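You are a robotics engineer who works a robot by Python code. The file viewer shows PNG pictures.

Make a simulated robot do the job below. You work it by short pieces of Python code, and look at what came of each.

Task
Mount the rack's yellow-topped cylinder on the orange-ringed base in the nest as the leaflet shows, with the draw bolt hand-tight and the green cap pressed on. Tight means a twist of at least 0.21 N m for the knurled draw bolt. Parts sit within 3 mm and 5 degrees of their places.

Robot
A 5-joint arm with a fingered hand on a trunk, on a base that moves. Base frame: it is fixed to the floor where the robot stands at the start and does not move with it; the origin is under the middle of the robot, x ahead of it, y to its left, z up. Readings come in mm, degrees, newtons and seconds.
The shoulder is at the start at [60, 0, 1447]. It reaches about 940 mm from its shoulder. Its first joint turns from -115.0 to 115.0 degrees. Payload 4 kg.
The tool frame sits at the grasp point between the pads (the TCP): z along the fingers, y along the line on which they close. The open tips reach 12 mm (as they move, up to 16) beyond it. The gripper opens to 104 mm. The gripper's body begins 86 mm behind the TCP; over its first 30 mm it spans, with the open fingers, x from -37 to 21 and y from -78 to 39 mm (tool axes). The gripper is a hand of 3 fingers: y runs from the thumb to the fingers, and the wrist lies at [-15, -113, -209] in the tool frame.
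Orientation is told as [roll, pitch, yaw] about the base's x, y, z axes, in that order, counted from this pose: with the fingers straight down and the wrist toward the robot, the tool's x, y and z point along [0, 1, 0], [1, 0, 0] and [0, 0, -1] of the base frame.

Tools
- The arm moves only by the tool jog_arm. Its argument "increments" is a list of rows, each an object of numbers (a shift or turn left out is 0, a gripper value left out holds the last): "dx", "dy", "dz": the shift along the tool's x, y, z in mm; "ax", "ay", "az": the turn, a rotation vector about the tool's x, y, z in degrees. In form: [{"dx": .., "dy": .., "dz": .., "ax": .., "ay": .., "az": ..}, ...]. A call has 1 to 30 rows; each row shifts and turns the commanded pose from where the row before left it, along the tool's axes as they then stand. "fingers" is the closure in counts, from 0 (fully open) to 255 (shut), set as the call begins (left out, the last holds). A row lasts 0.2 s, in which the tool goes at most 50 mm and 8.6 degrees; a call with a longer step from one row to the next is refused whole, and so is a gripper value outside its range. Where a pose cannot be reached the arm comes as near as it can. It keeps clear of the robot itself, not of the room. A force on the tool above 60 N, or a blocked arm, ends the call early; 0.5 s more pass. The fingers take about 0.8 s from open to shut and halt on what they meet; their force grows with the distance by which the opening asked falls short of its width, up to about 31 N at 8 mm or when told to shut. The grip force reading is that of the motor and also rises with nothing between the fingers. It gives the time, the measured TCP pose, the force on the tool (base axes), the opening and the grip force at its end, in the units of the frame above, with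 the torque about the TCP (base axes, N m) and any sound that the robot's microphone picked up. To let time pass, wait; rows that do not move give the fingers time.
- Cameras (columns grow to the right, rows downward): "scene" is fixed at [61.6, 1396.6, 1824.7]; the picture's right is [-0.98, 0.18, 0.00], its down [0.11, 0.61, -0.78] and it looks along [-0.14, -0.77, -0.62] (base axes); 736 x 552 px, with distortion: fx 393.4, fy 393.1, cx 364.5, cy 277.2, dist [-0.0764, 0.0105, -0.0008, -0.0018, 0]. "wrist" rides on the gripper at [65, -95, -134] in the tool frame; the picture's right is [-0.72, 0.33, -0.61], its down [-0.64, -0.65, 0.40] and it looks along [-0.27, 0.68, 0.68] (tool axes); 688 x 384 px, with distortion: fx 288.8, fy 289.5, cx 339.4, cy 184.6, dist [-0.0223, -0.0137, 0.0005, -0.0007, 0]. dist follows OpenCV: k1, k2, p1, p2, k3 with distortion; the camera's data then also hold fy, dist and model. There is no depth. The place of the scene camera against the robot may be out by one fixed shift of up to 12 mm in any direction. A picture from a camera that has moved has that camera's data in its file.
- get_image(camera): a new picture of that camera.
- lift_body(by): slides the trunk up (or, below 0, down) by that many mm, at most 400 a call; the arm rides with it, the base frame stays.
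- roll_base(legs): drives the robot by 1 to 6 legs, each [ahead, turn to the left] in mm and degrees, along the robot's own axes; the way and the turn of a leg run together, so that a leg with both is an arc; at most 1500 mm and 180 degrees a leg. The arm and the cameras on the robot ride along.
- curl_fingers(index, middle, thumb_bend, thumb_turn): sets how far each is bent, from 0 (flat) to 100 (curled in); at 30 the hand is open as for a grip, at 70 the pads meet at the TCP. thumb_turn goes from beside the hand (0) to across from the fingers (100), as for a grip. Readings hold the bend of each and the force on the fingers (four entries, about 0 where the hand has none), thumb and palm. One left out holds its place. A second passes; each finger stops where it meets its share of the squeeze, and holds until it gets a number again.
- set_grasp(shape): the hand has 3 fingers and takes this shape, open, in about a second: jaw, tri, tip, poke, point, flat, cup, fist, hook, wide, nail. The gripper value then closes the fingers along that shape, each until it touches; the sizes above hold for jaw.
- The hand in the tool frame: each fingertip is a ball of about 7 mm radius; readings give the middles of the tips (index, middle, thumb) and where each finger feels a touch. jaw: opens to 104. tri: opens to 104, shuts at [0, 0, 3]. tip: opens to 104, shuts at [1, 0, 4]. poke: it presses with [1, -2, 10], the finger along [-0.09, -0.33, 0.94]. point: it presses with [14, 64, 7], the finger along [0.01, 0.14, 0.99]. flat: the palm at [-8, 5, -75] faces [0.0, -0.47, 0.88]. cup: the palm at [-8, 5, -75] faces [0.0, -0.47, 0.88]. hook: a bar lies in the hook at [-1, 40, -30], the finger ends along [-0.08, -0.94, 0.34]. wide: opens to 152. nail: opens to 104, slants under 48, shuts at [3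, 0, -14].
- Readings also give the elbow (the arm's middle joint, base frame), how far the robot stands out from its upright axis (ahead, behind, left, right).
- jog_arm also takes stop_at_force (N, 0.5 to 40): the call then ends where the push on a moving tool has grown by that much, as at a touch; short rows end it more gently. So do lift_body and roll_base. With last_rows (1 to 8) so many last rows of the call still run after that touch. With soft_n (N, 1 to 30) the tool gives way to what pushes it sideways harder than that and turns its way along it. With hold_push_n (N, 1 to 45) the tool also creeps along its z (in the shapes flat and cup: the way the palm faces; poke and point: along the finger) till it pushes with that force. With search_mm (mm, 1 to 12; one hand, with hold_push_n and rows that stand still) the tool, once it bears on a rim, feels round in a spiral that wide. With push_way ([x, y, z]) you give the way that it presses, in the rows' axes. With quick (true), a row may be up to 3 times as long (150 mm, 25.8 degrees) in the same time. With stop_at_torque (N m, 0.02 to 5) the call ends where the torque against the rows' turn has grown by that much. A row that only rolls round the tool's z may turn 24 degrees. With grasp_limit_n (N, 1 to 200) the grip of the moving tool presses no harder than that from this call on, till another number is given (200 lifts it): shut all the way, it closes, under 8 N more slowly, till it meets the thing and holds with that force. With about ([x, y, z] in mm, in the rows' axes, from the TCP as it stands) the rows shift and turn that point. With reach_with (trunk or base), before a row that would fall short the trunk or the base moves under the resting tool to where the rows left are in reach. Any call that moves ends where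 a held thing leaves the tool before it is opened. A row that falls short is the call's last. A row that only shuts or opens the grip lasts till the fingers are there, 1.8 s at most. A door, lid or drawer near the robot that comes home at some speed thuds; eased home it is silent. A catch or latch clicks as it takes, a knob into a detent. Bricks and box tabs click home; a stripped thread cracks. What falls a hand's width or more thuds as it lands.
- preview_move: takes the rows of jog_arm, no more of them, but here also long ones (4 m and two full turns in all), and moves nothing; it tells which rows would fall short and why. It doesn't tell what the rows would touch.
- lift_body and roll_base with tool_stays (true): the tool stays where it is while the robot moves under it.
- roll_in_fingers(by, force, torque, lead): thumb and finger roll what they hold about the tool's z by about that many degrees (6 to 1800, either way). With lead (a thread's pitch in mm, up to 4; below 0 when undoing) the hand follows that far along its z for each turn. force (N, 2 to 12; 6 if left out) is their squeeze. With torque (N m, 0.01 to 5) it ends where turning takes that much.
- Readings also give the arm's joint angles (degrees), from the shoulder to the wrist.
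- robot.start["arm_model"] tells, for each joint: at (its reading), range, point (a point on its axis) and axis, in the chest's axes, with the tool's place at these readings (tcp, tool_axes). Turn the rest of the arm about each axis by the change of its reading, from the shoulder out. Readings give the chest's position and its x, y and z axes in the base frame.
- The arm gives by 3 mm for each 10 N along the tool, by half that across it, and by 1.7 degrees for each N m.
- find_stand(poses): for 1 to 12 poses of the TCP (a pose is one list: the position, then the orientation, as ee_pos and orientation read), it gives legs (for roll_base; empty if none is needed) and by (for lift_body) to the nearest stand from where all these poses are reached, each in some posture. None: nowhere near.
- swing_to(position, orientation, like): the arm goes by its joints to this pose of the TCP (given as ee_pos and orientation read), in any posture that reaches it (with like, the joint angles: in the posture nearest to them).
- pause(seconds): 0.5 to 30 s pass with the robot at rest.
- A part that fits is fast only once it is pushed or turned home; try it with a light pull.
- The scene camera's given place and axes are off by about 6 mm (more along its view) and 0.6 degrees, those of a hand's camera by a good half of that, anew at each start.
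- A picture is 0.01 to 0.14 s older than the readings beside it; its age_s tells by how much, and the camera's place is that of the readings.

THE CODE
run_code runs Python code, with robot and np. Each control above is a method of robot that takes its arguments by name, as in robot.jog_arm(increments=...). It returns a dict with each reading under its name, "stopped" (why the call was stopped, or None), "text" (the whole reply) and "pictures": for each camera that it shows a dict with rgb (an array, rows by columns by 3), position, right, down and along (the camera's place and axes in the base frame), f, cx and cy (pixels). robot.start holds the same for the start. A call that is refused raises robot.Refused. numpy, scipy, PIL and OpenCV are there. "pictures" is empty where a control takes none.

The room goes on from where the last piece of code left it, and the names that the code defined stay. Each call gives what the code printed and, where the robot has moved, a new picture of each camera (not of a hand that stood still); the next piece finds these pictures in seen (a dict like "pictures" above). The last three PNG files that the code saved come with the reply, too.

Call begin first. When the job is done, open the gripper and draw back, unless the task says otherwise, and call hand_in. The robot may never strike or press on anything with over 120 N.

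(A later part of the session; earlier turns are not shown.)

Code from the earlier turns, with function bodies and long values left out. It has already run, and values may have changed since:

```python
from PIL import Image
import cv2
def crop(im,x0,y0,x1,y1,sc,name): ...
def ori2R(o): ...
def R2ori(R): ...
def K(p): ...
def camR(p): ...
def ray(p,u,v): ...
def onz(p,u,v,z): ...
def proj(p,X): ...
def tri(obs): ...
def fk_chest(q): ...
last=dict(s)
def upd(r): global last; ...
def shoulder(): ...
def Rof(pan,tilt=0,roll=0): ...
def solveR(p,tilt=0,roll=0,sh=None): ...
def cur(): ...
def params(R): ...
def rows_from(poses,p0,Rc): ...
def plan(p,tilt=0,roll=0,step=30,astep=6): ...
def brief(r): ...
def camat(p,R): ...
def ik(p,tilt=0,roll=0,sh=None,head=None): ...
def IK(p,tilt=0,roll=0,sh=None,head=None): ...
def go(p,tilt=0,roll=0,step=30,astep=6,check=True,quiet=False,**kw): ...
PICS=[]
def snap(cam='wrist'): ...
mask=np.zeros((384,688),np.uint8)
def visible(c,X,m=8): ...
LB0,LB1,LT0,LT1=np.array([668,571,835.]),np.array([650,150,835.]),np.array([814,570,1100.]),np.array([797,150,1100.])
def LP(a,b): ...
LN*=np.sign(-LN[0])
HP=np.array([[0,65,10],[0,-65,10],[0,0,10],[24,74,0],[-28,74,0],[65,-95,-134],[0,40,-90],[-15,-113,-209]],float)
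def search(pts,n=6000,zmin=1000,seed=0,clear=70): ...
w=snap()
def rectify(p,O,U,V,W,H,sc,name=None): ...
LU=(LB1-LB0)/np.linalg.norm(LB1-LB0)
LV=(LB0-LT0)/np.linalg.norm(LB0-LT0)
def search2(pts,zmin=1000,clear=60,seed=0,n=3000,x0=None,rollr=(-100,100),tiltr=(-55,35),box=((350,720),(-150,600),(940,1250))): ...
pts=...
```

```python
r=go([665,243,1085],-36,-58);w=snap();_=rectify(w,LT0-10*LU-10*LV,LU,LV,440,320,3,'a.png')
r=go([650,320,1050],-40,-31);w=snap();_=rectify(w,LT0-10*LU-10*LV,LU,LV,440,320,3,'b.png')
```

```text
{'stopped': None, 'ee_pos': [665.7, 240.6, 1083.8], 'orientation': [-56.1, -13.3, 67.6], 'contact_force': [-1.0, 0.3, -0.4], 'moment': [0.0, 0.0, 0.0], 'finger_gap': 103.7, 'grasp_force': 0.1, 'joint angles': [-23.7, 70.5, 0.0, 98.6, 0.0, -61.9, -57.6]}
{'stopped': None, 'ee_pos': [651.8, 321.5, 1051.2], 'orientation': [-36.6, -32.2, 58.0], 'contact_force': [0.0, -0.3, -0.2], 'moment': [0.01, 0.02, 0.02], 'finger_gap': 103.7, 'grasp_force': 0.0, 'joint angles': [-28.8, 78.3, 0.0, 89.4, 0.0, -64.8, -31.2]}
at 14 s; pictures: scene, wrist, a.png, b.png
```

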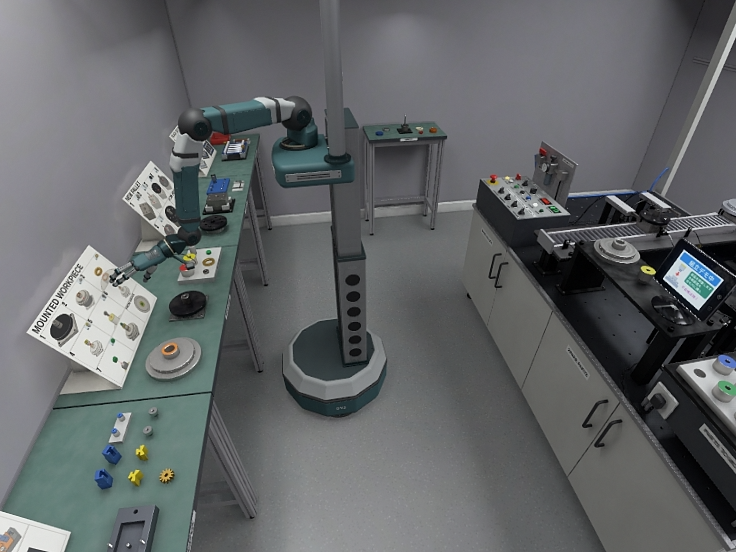

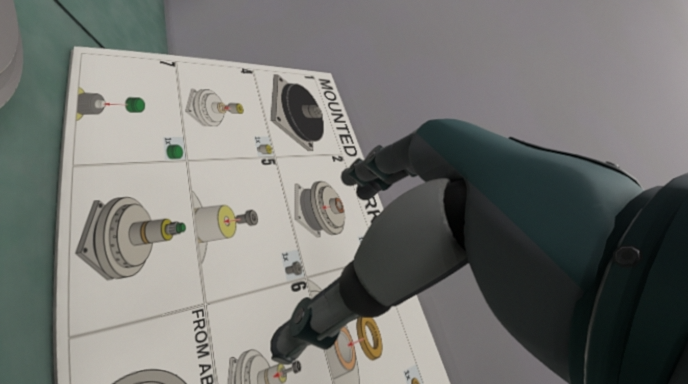

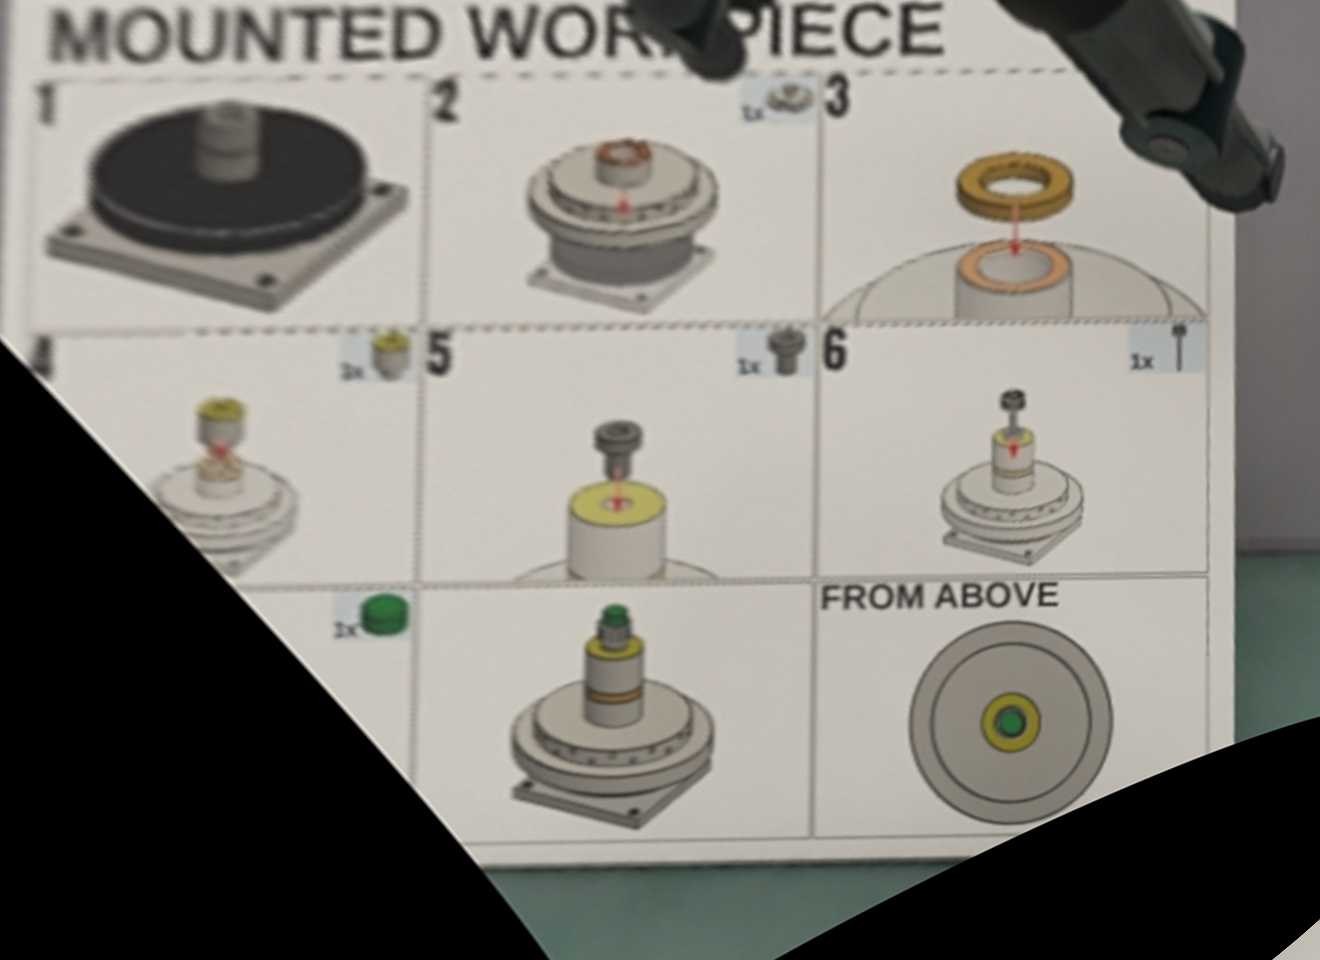

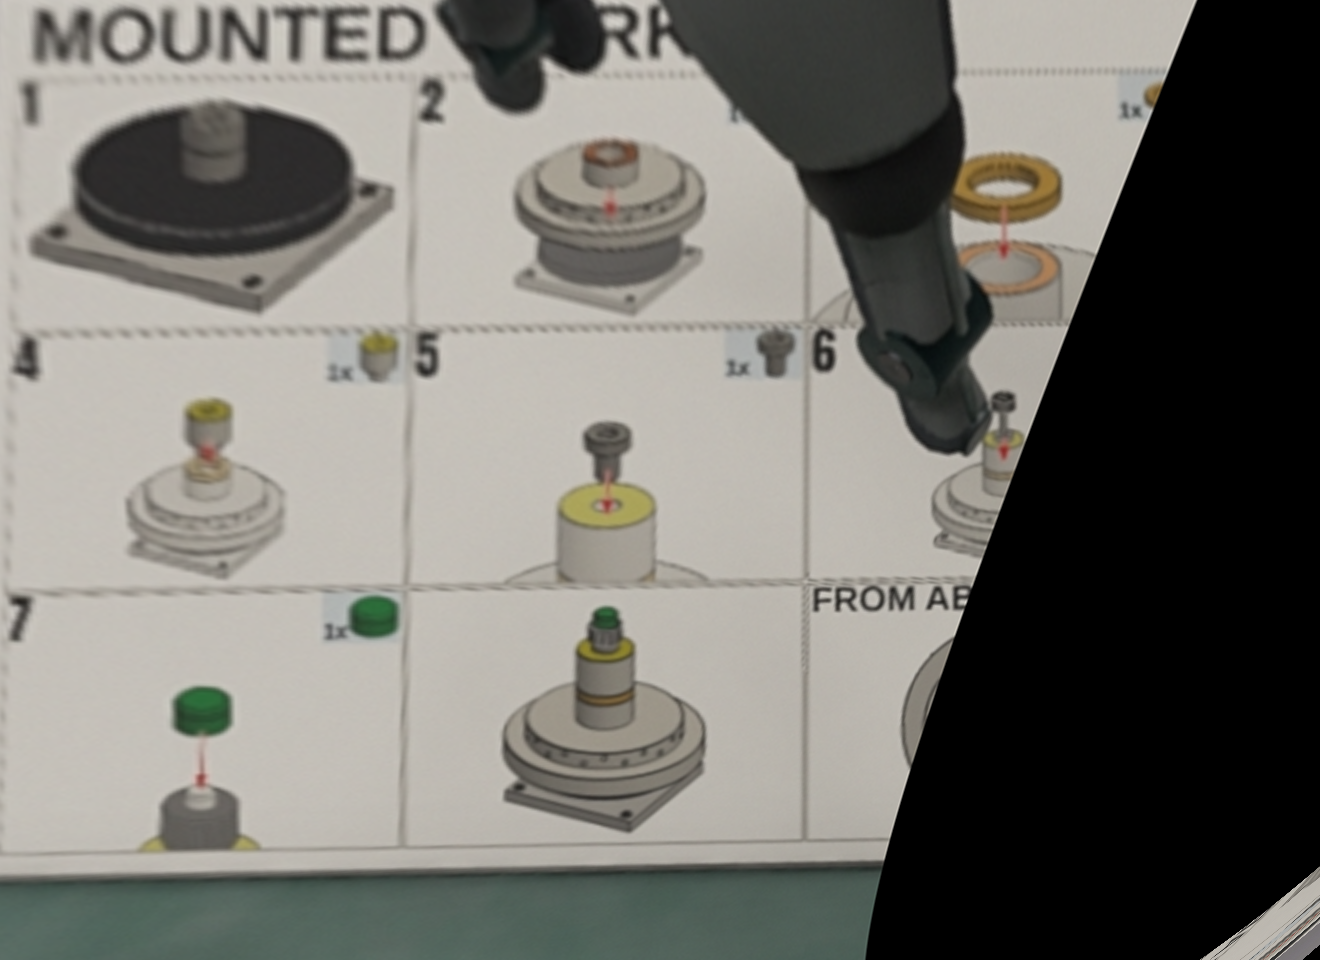

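```python
VIEWS=[]
def view(tag=''):
    robot.pause(seconds=0.5)
    r=robot.get_image(camera='wrist');p=dict(r['pictures']['wrist'])
    if 'ee_pos' in r: upd(r)
    p['tag']=tag;p['ee']=np.array(last['ee_pos']);p['R']=ori2R(last['orientation']);p['q']=last['joint angles'];p['base']=last['robot x, y, heading'];p['tips']=last['fingertips']
    VIEWS.append(p);return p
r=go([560,400,1060],0,0);w=view('base0');print(robot.get_image(camera='wrist').keys())
def sv(p,name,sc=2): Image.fromarray(p['rgb']).resize((int(p['rgb'].shape[1]*sc),int(p['rgb'].shape[0]*sc)),Image.BICUBIC).save(name)
sv(w,'a.png')
r=go([560,170,1040],0,0);w=view('nest0');sv(w,'b.png')
r=go([570,-80,1040],0,0);w=view('rack0');sv(w,'c.png')
```

```text
{'stopped': None, 'ee_pos': [560.0, 400.8, 1059.1], 'orientation': [0.3, 0.2, 36.9], 'contact_force': [0.5, 0.8, 0.1], 'moment': [-0.04, -0.04, -0.04], 'finger_gap': 103.7, 'grasp_force': 0.0, 'joint angles': [-37.3, 64.3, 0.0, 86.4, 0.0, -7.6, 0.5]}
dict_keys(['stopped', 'text', 'taken', 'pictures'])
{'stopped': None, 'ee_pos': [558.6, 171.1, 1040.8], 'orientation': [0.2, -0.2, 16.8], 'contact_force': [-0.1, 0.0, -0.3], 'moment': [0.02, 0.02, -0.03], 'finger_gap': 103.7, 'grasp_force': 0.0, 'joint angles': [-17.2, 58.7, 0.0, 110.6, 0.0, -26.5, 0.5]}
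{'stopped': None, 'ee_pos': [568.9, -82.6, 1043.1], 'orientation': [-0.3, 0.0, -10.4], 'contact_force': [0.0, 0.7, -0.3], 'moment': [0.01, 0.01, 0.01], 'finger_gap': 103.7, 'grasp_force': 0.1, 'joint angles': [10.7, 57.9, 0.0, 112.9, 0.0, -27.9, -0.5]}
at 23 s; pictures: scene, wrist, a.png, b.png, c.png
```

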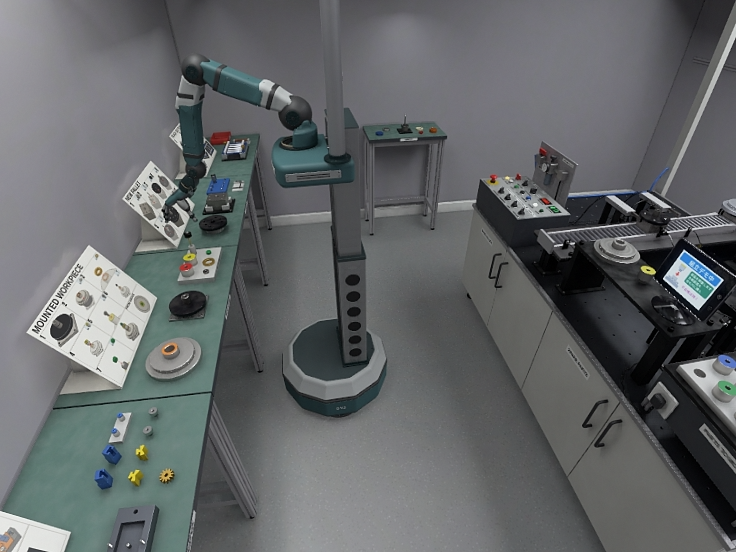

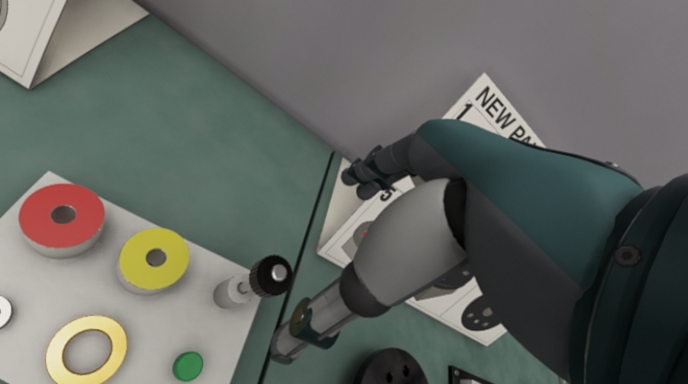

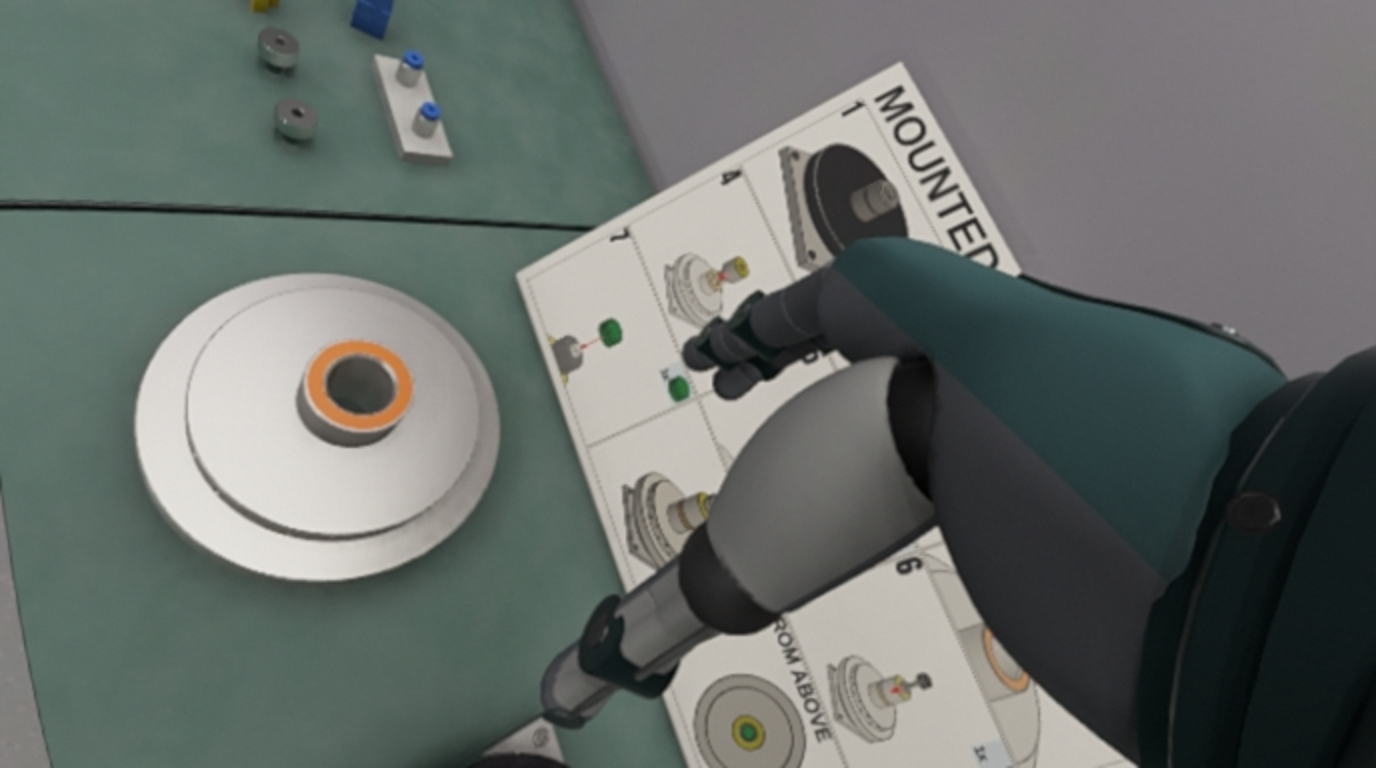

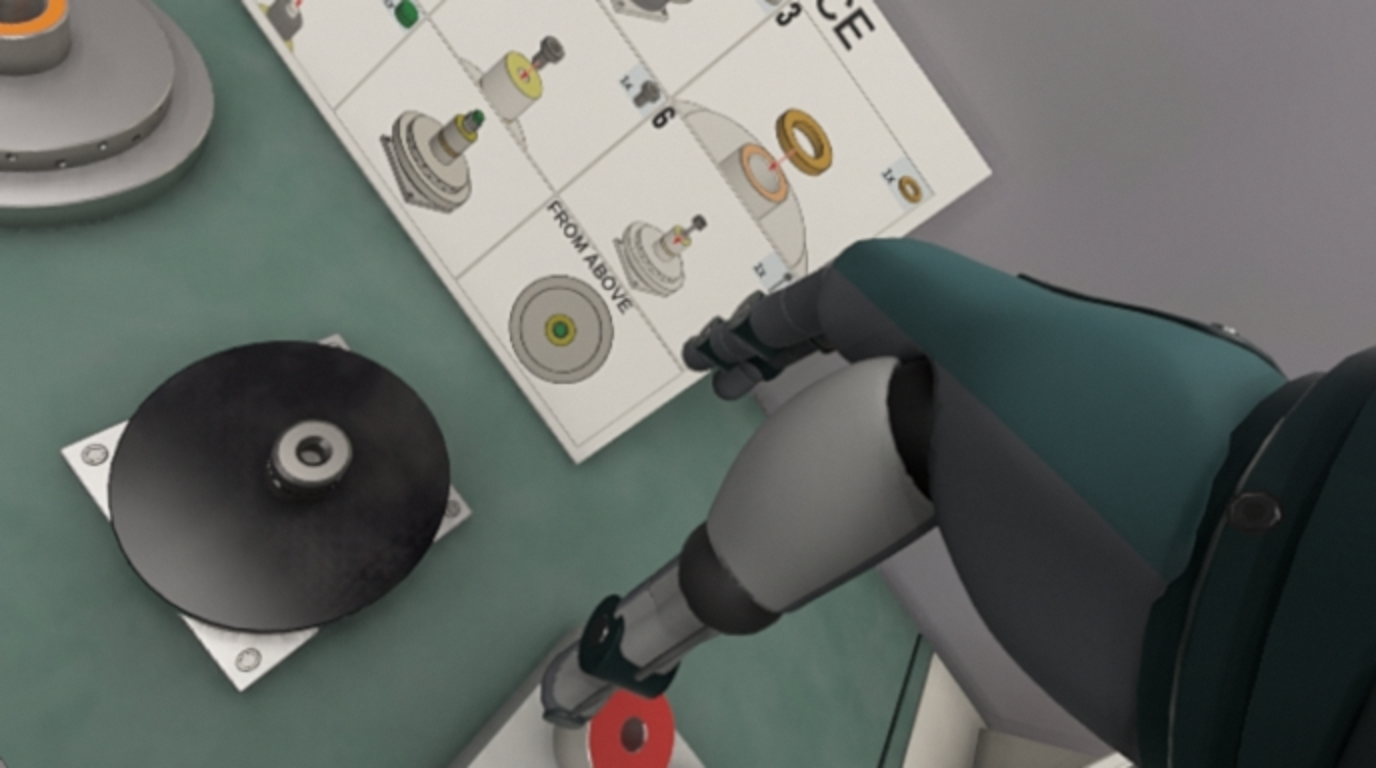

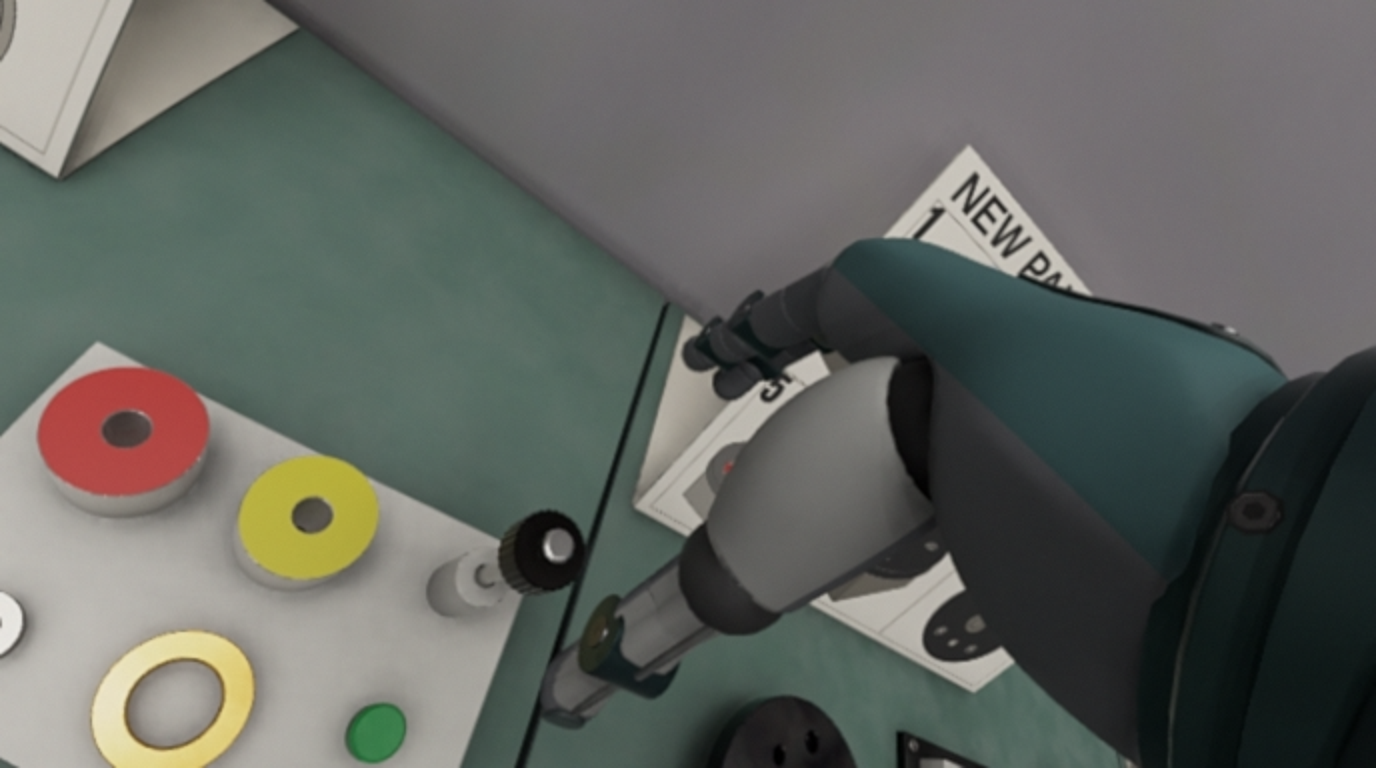

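```python
r=go([520,-110,1060],10,0,quiet=True);w=view('rack1');sv(w,'a.png')
r=go([560,-170,1080],15,-30,quiet=True);w=view('rack2');sv(w,'b.png')
r=go([600,-20,1060],25,30,quiet=True);w=view('rack3');sv(w,'c.png')
```

```text
at 30 s; pictures: scene, wrist, a.png, b.png, c.png
```

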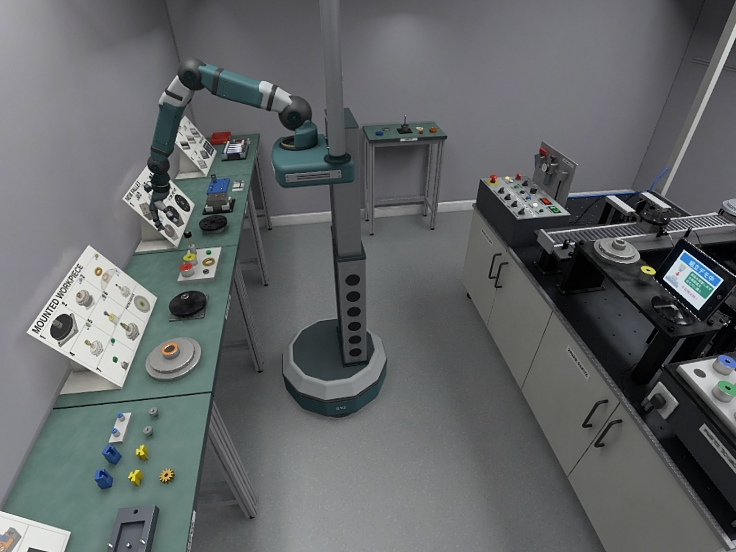

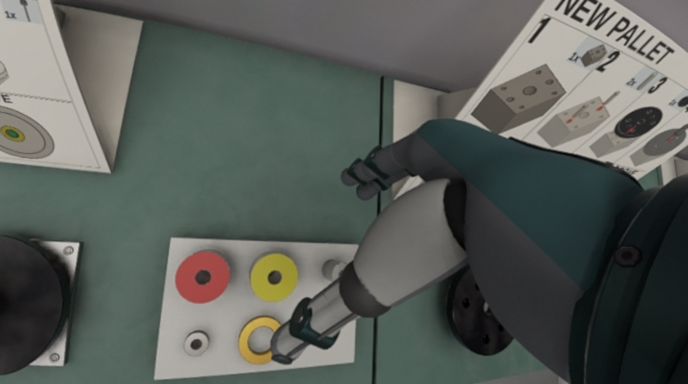

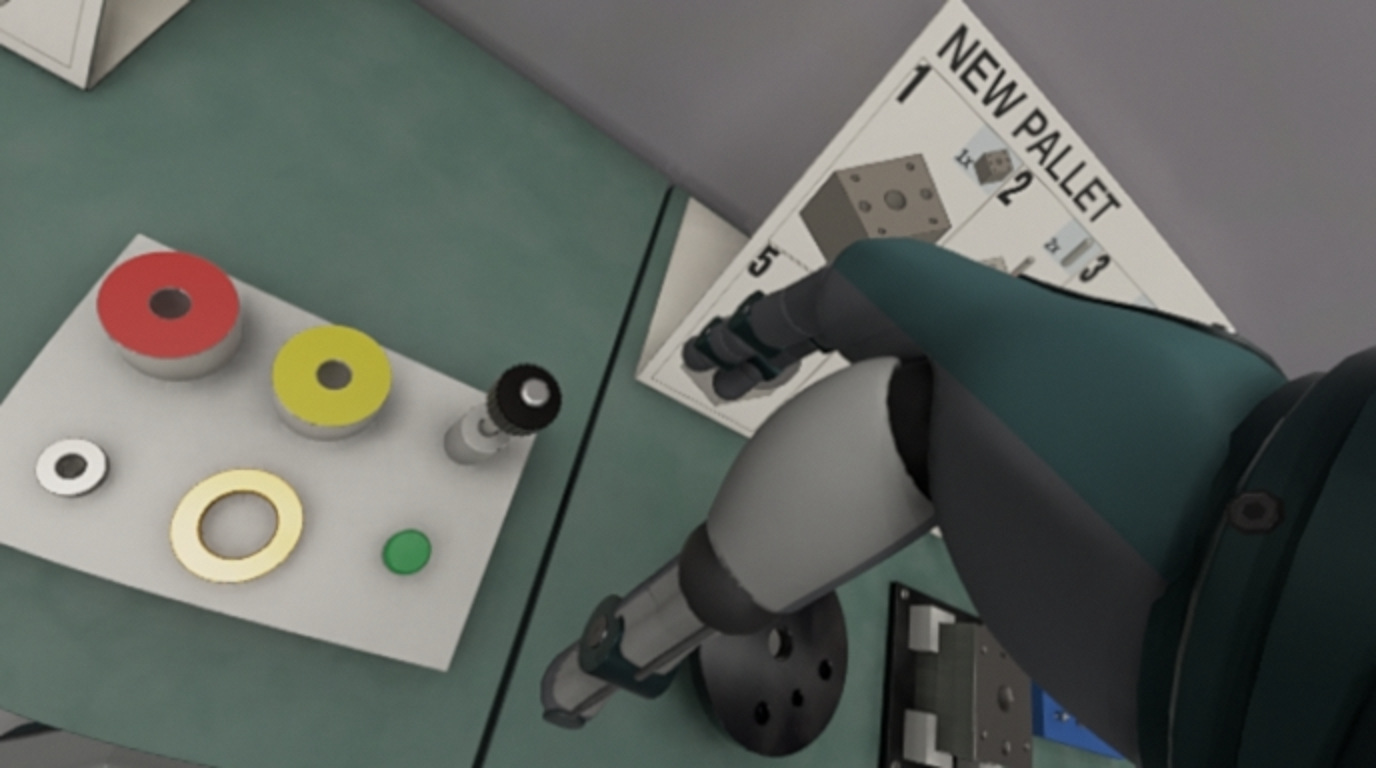

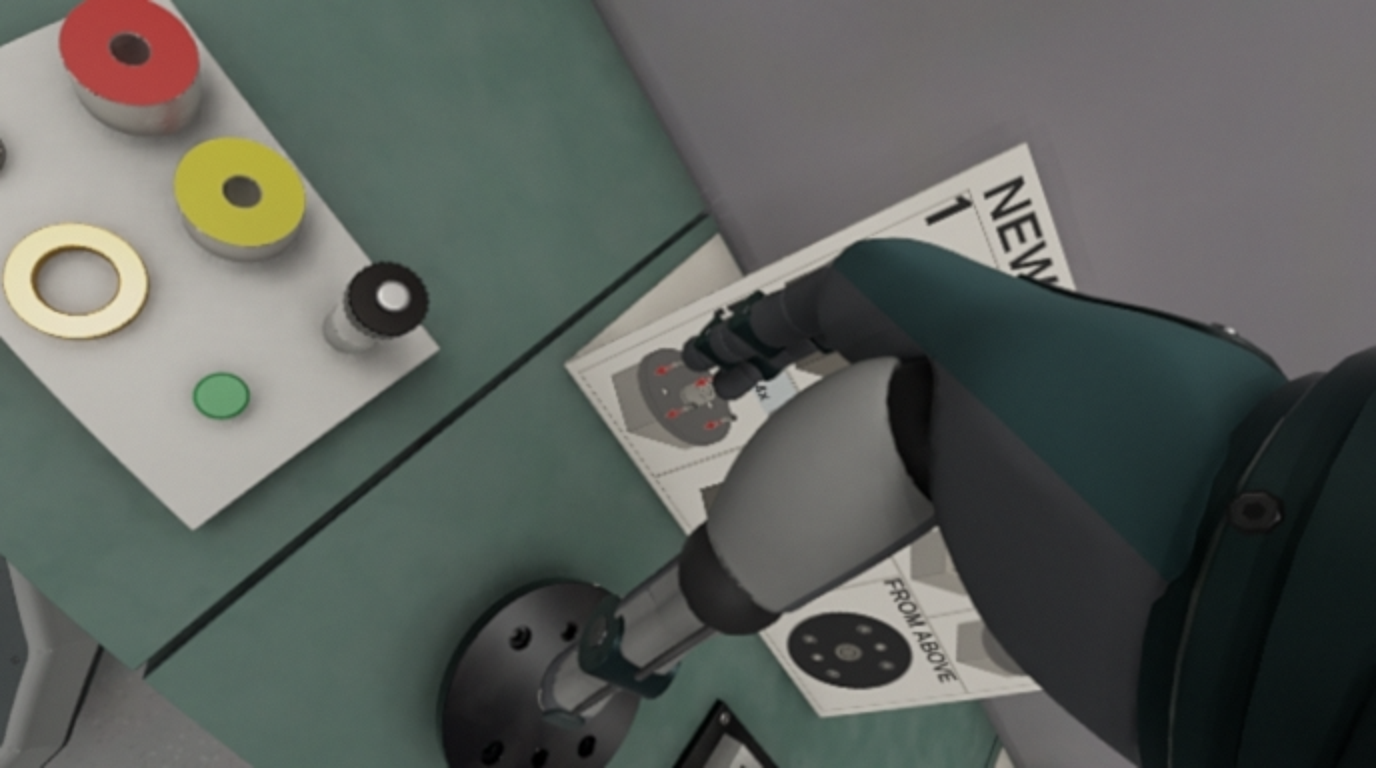

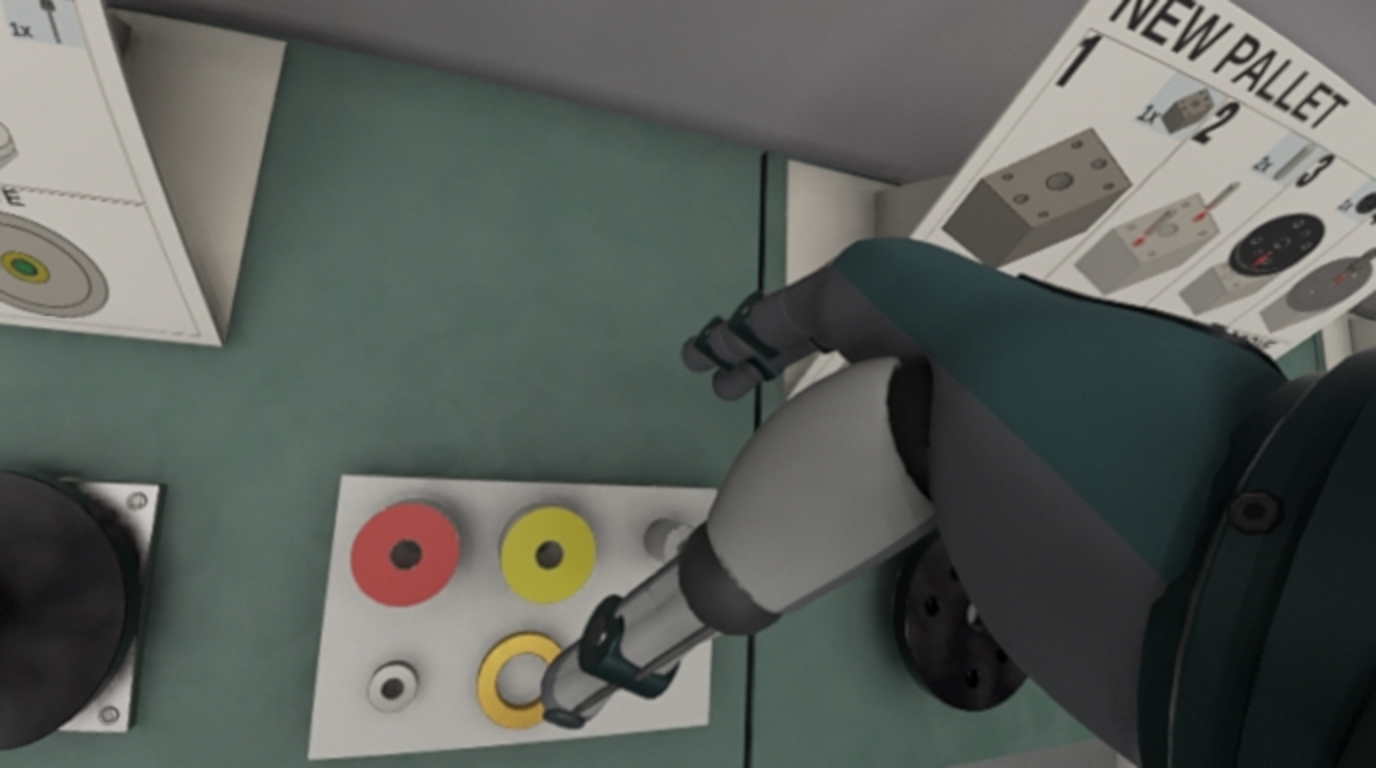

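```python
r=go([540,110,1050],10,45,quiet=True);w=view('rack4');sv(w,'a.png')
r=go([560,300,1030],15,20,quiet=True);w=view('nest1');sv(w,'b.png')
r=go([520,130,1020],-10,-30,quiet=True);w=view('nest2');sv(w,'c.png')
```

```text
at 39 s; pictures: scene, wrist, a.png, b.png, c.png
```

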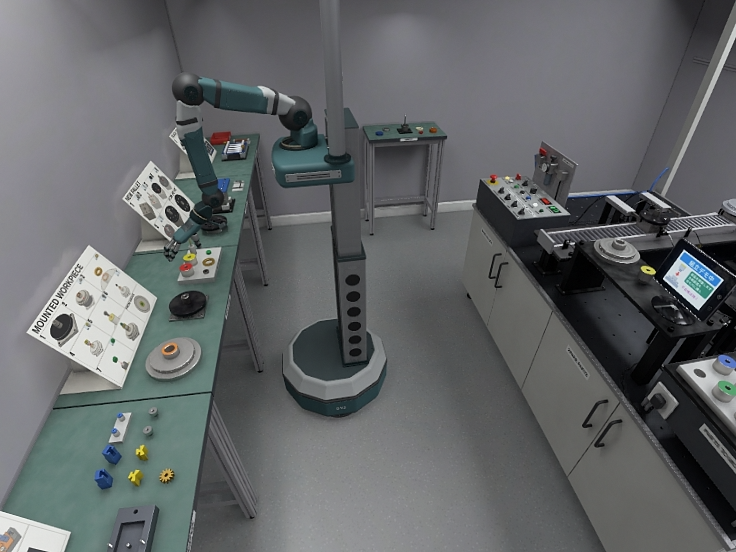

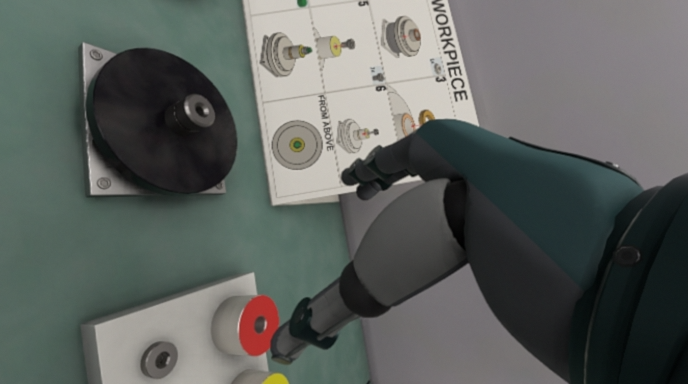

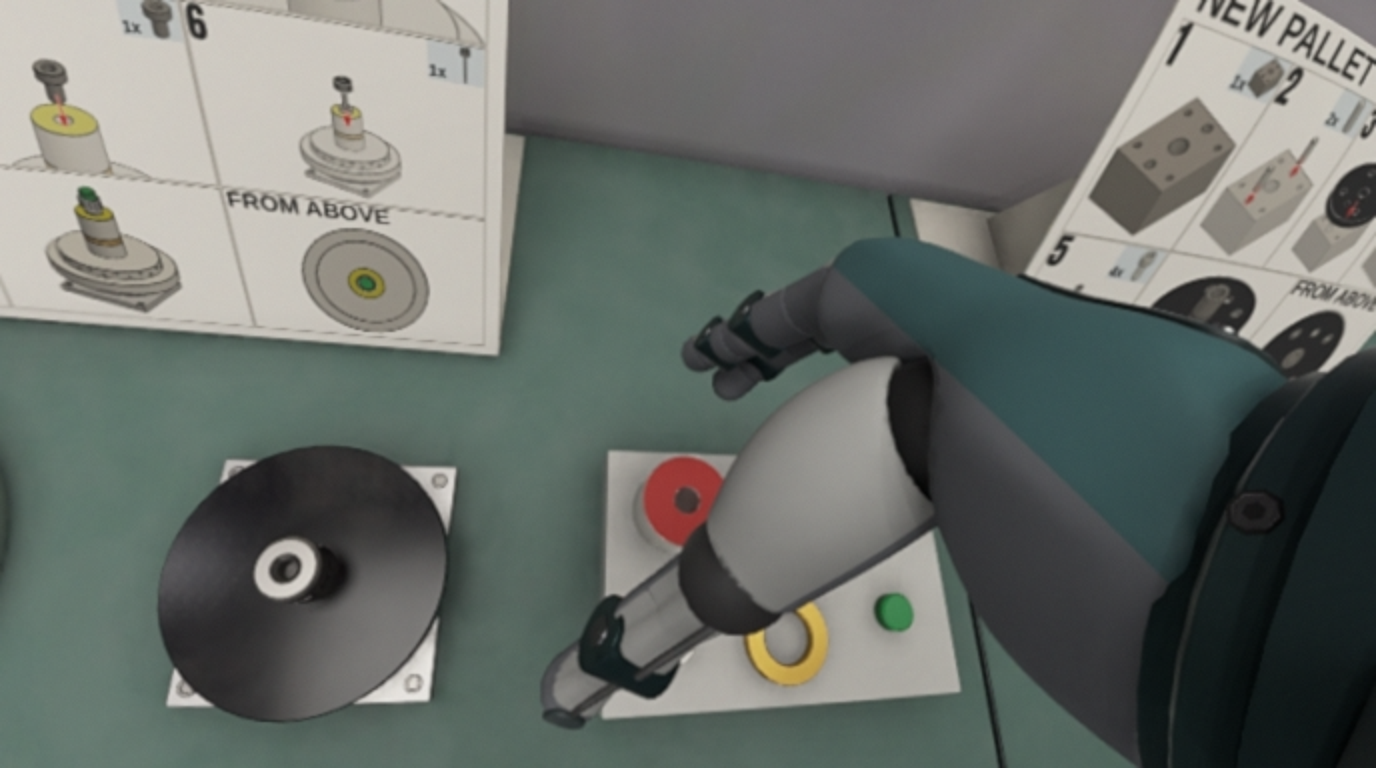

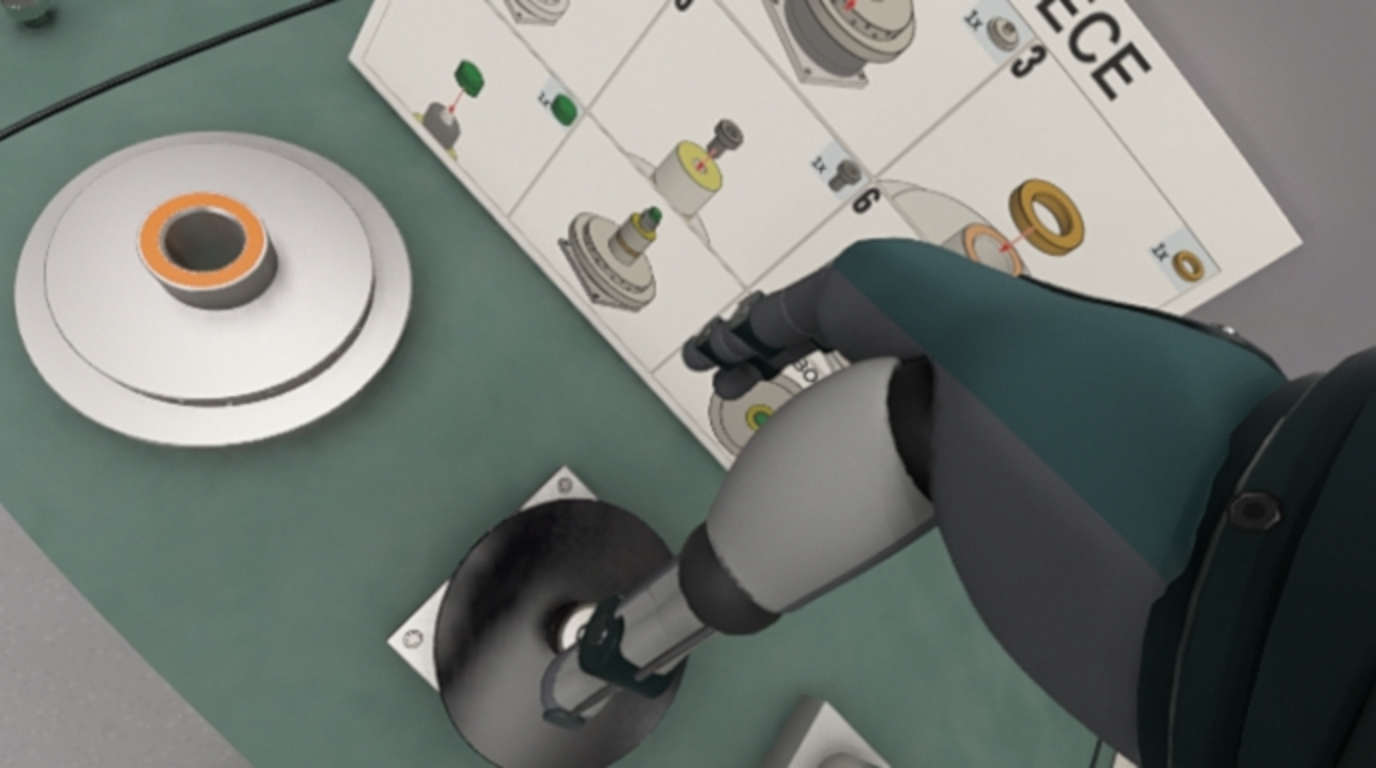

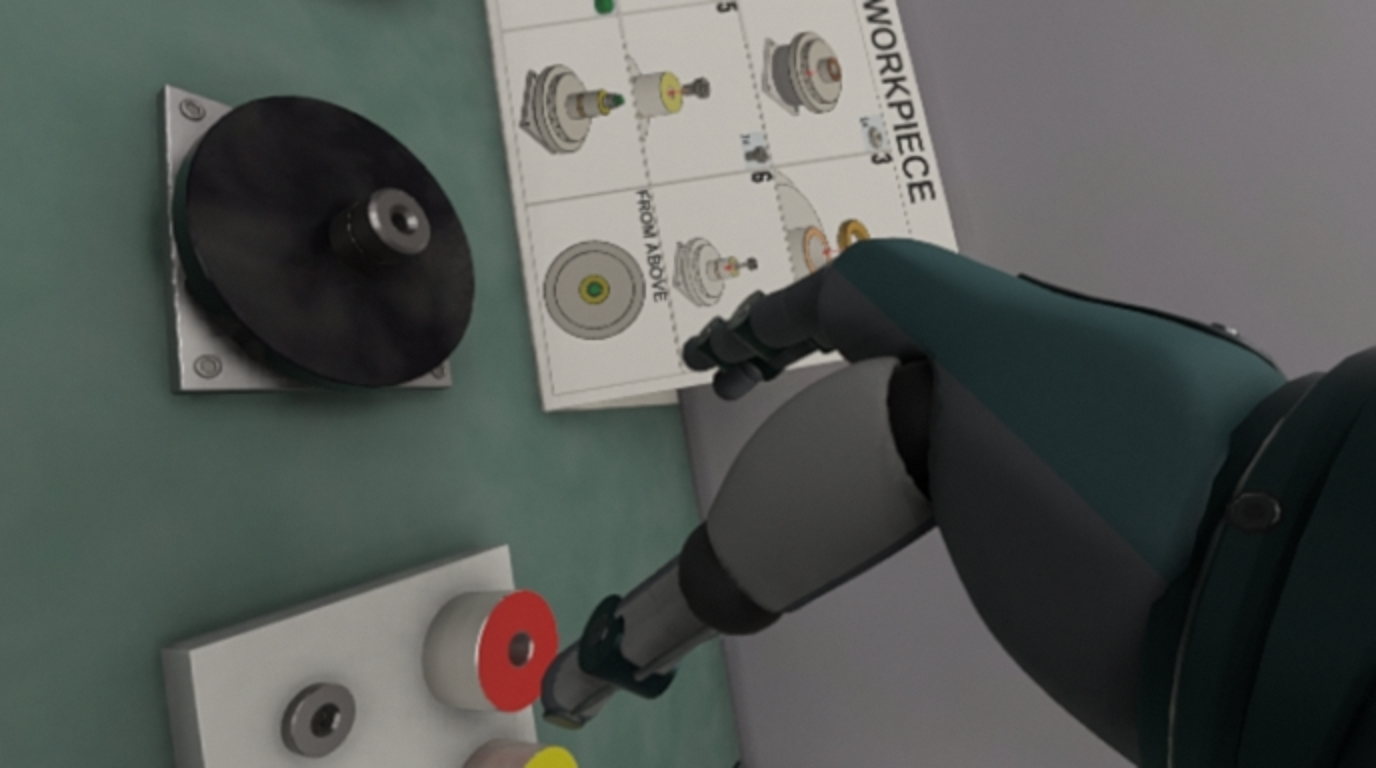

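```python
r=go([520,330,1030],-10,-30,quiet=True);w=view('base1');sv(w,'a.png')
r=go([560,520,1040],10,25,quiet=True);w=view('base2');sv(w,'b.png')
r=go([440,400,990],-5,0,quiet=True);w=view('base3');sv(w,'c.png')
```

```text
at 47 s; pictures: scene, wrist, a.png, b.png, c.png
```

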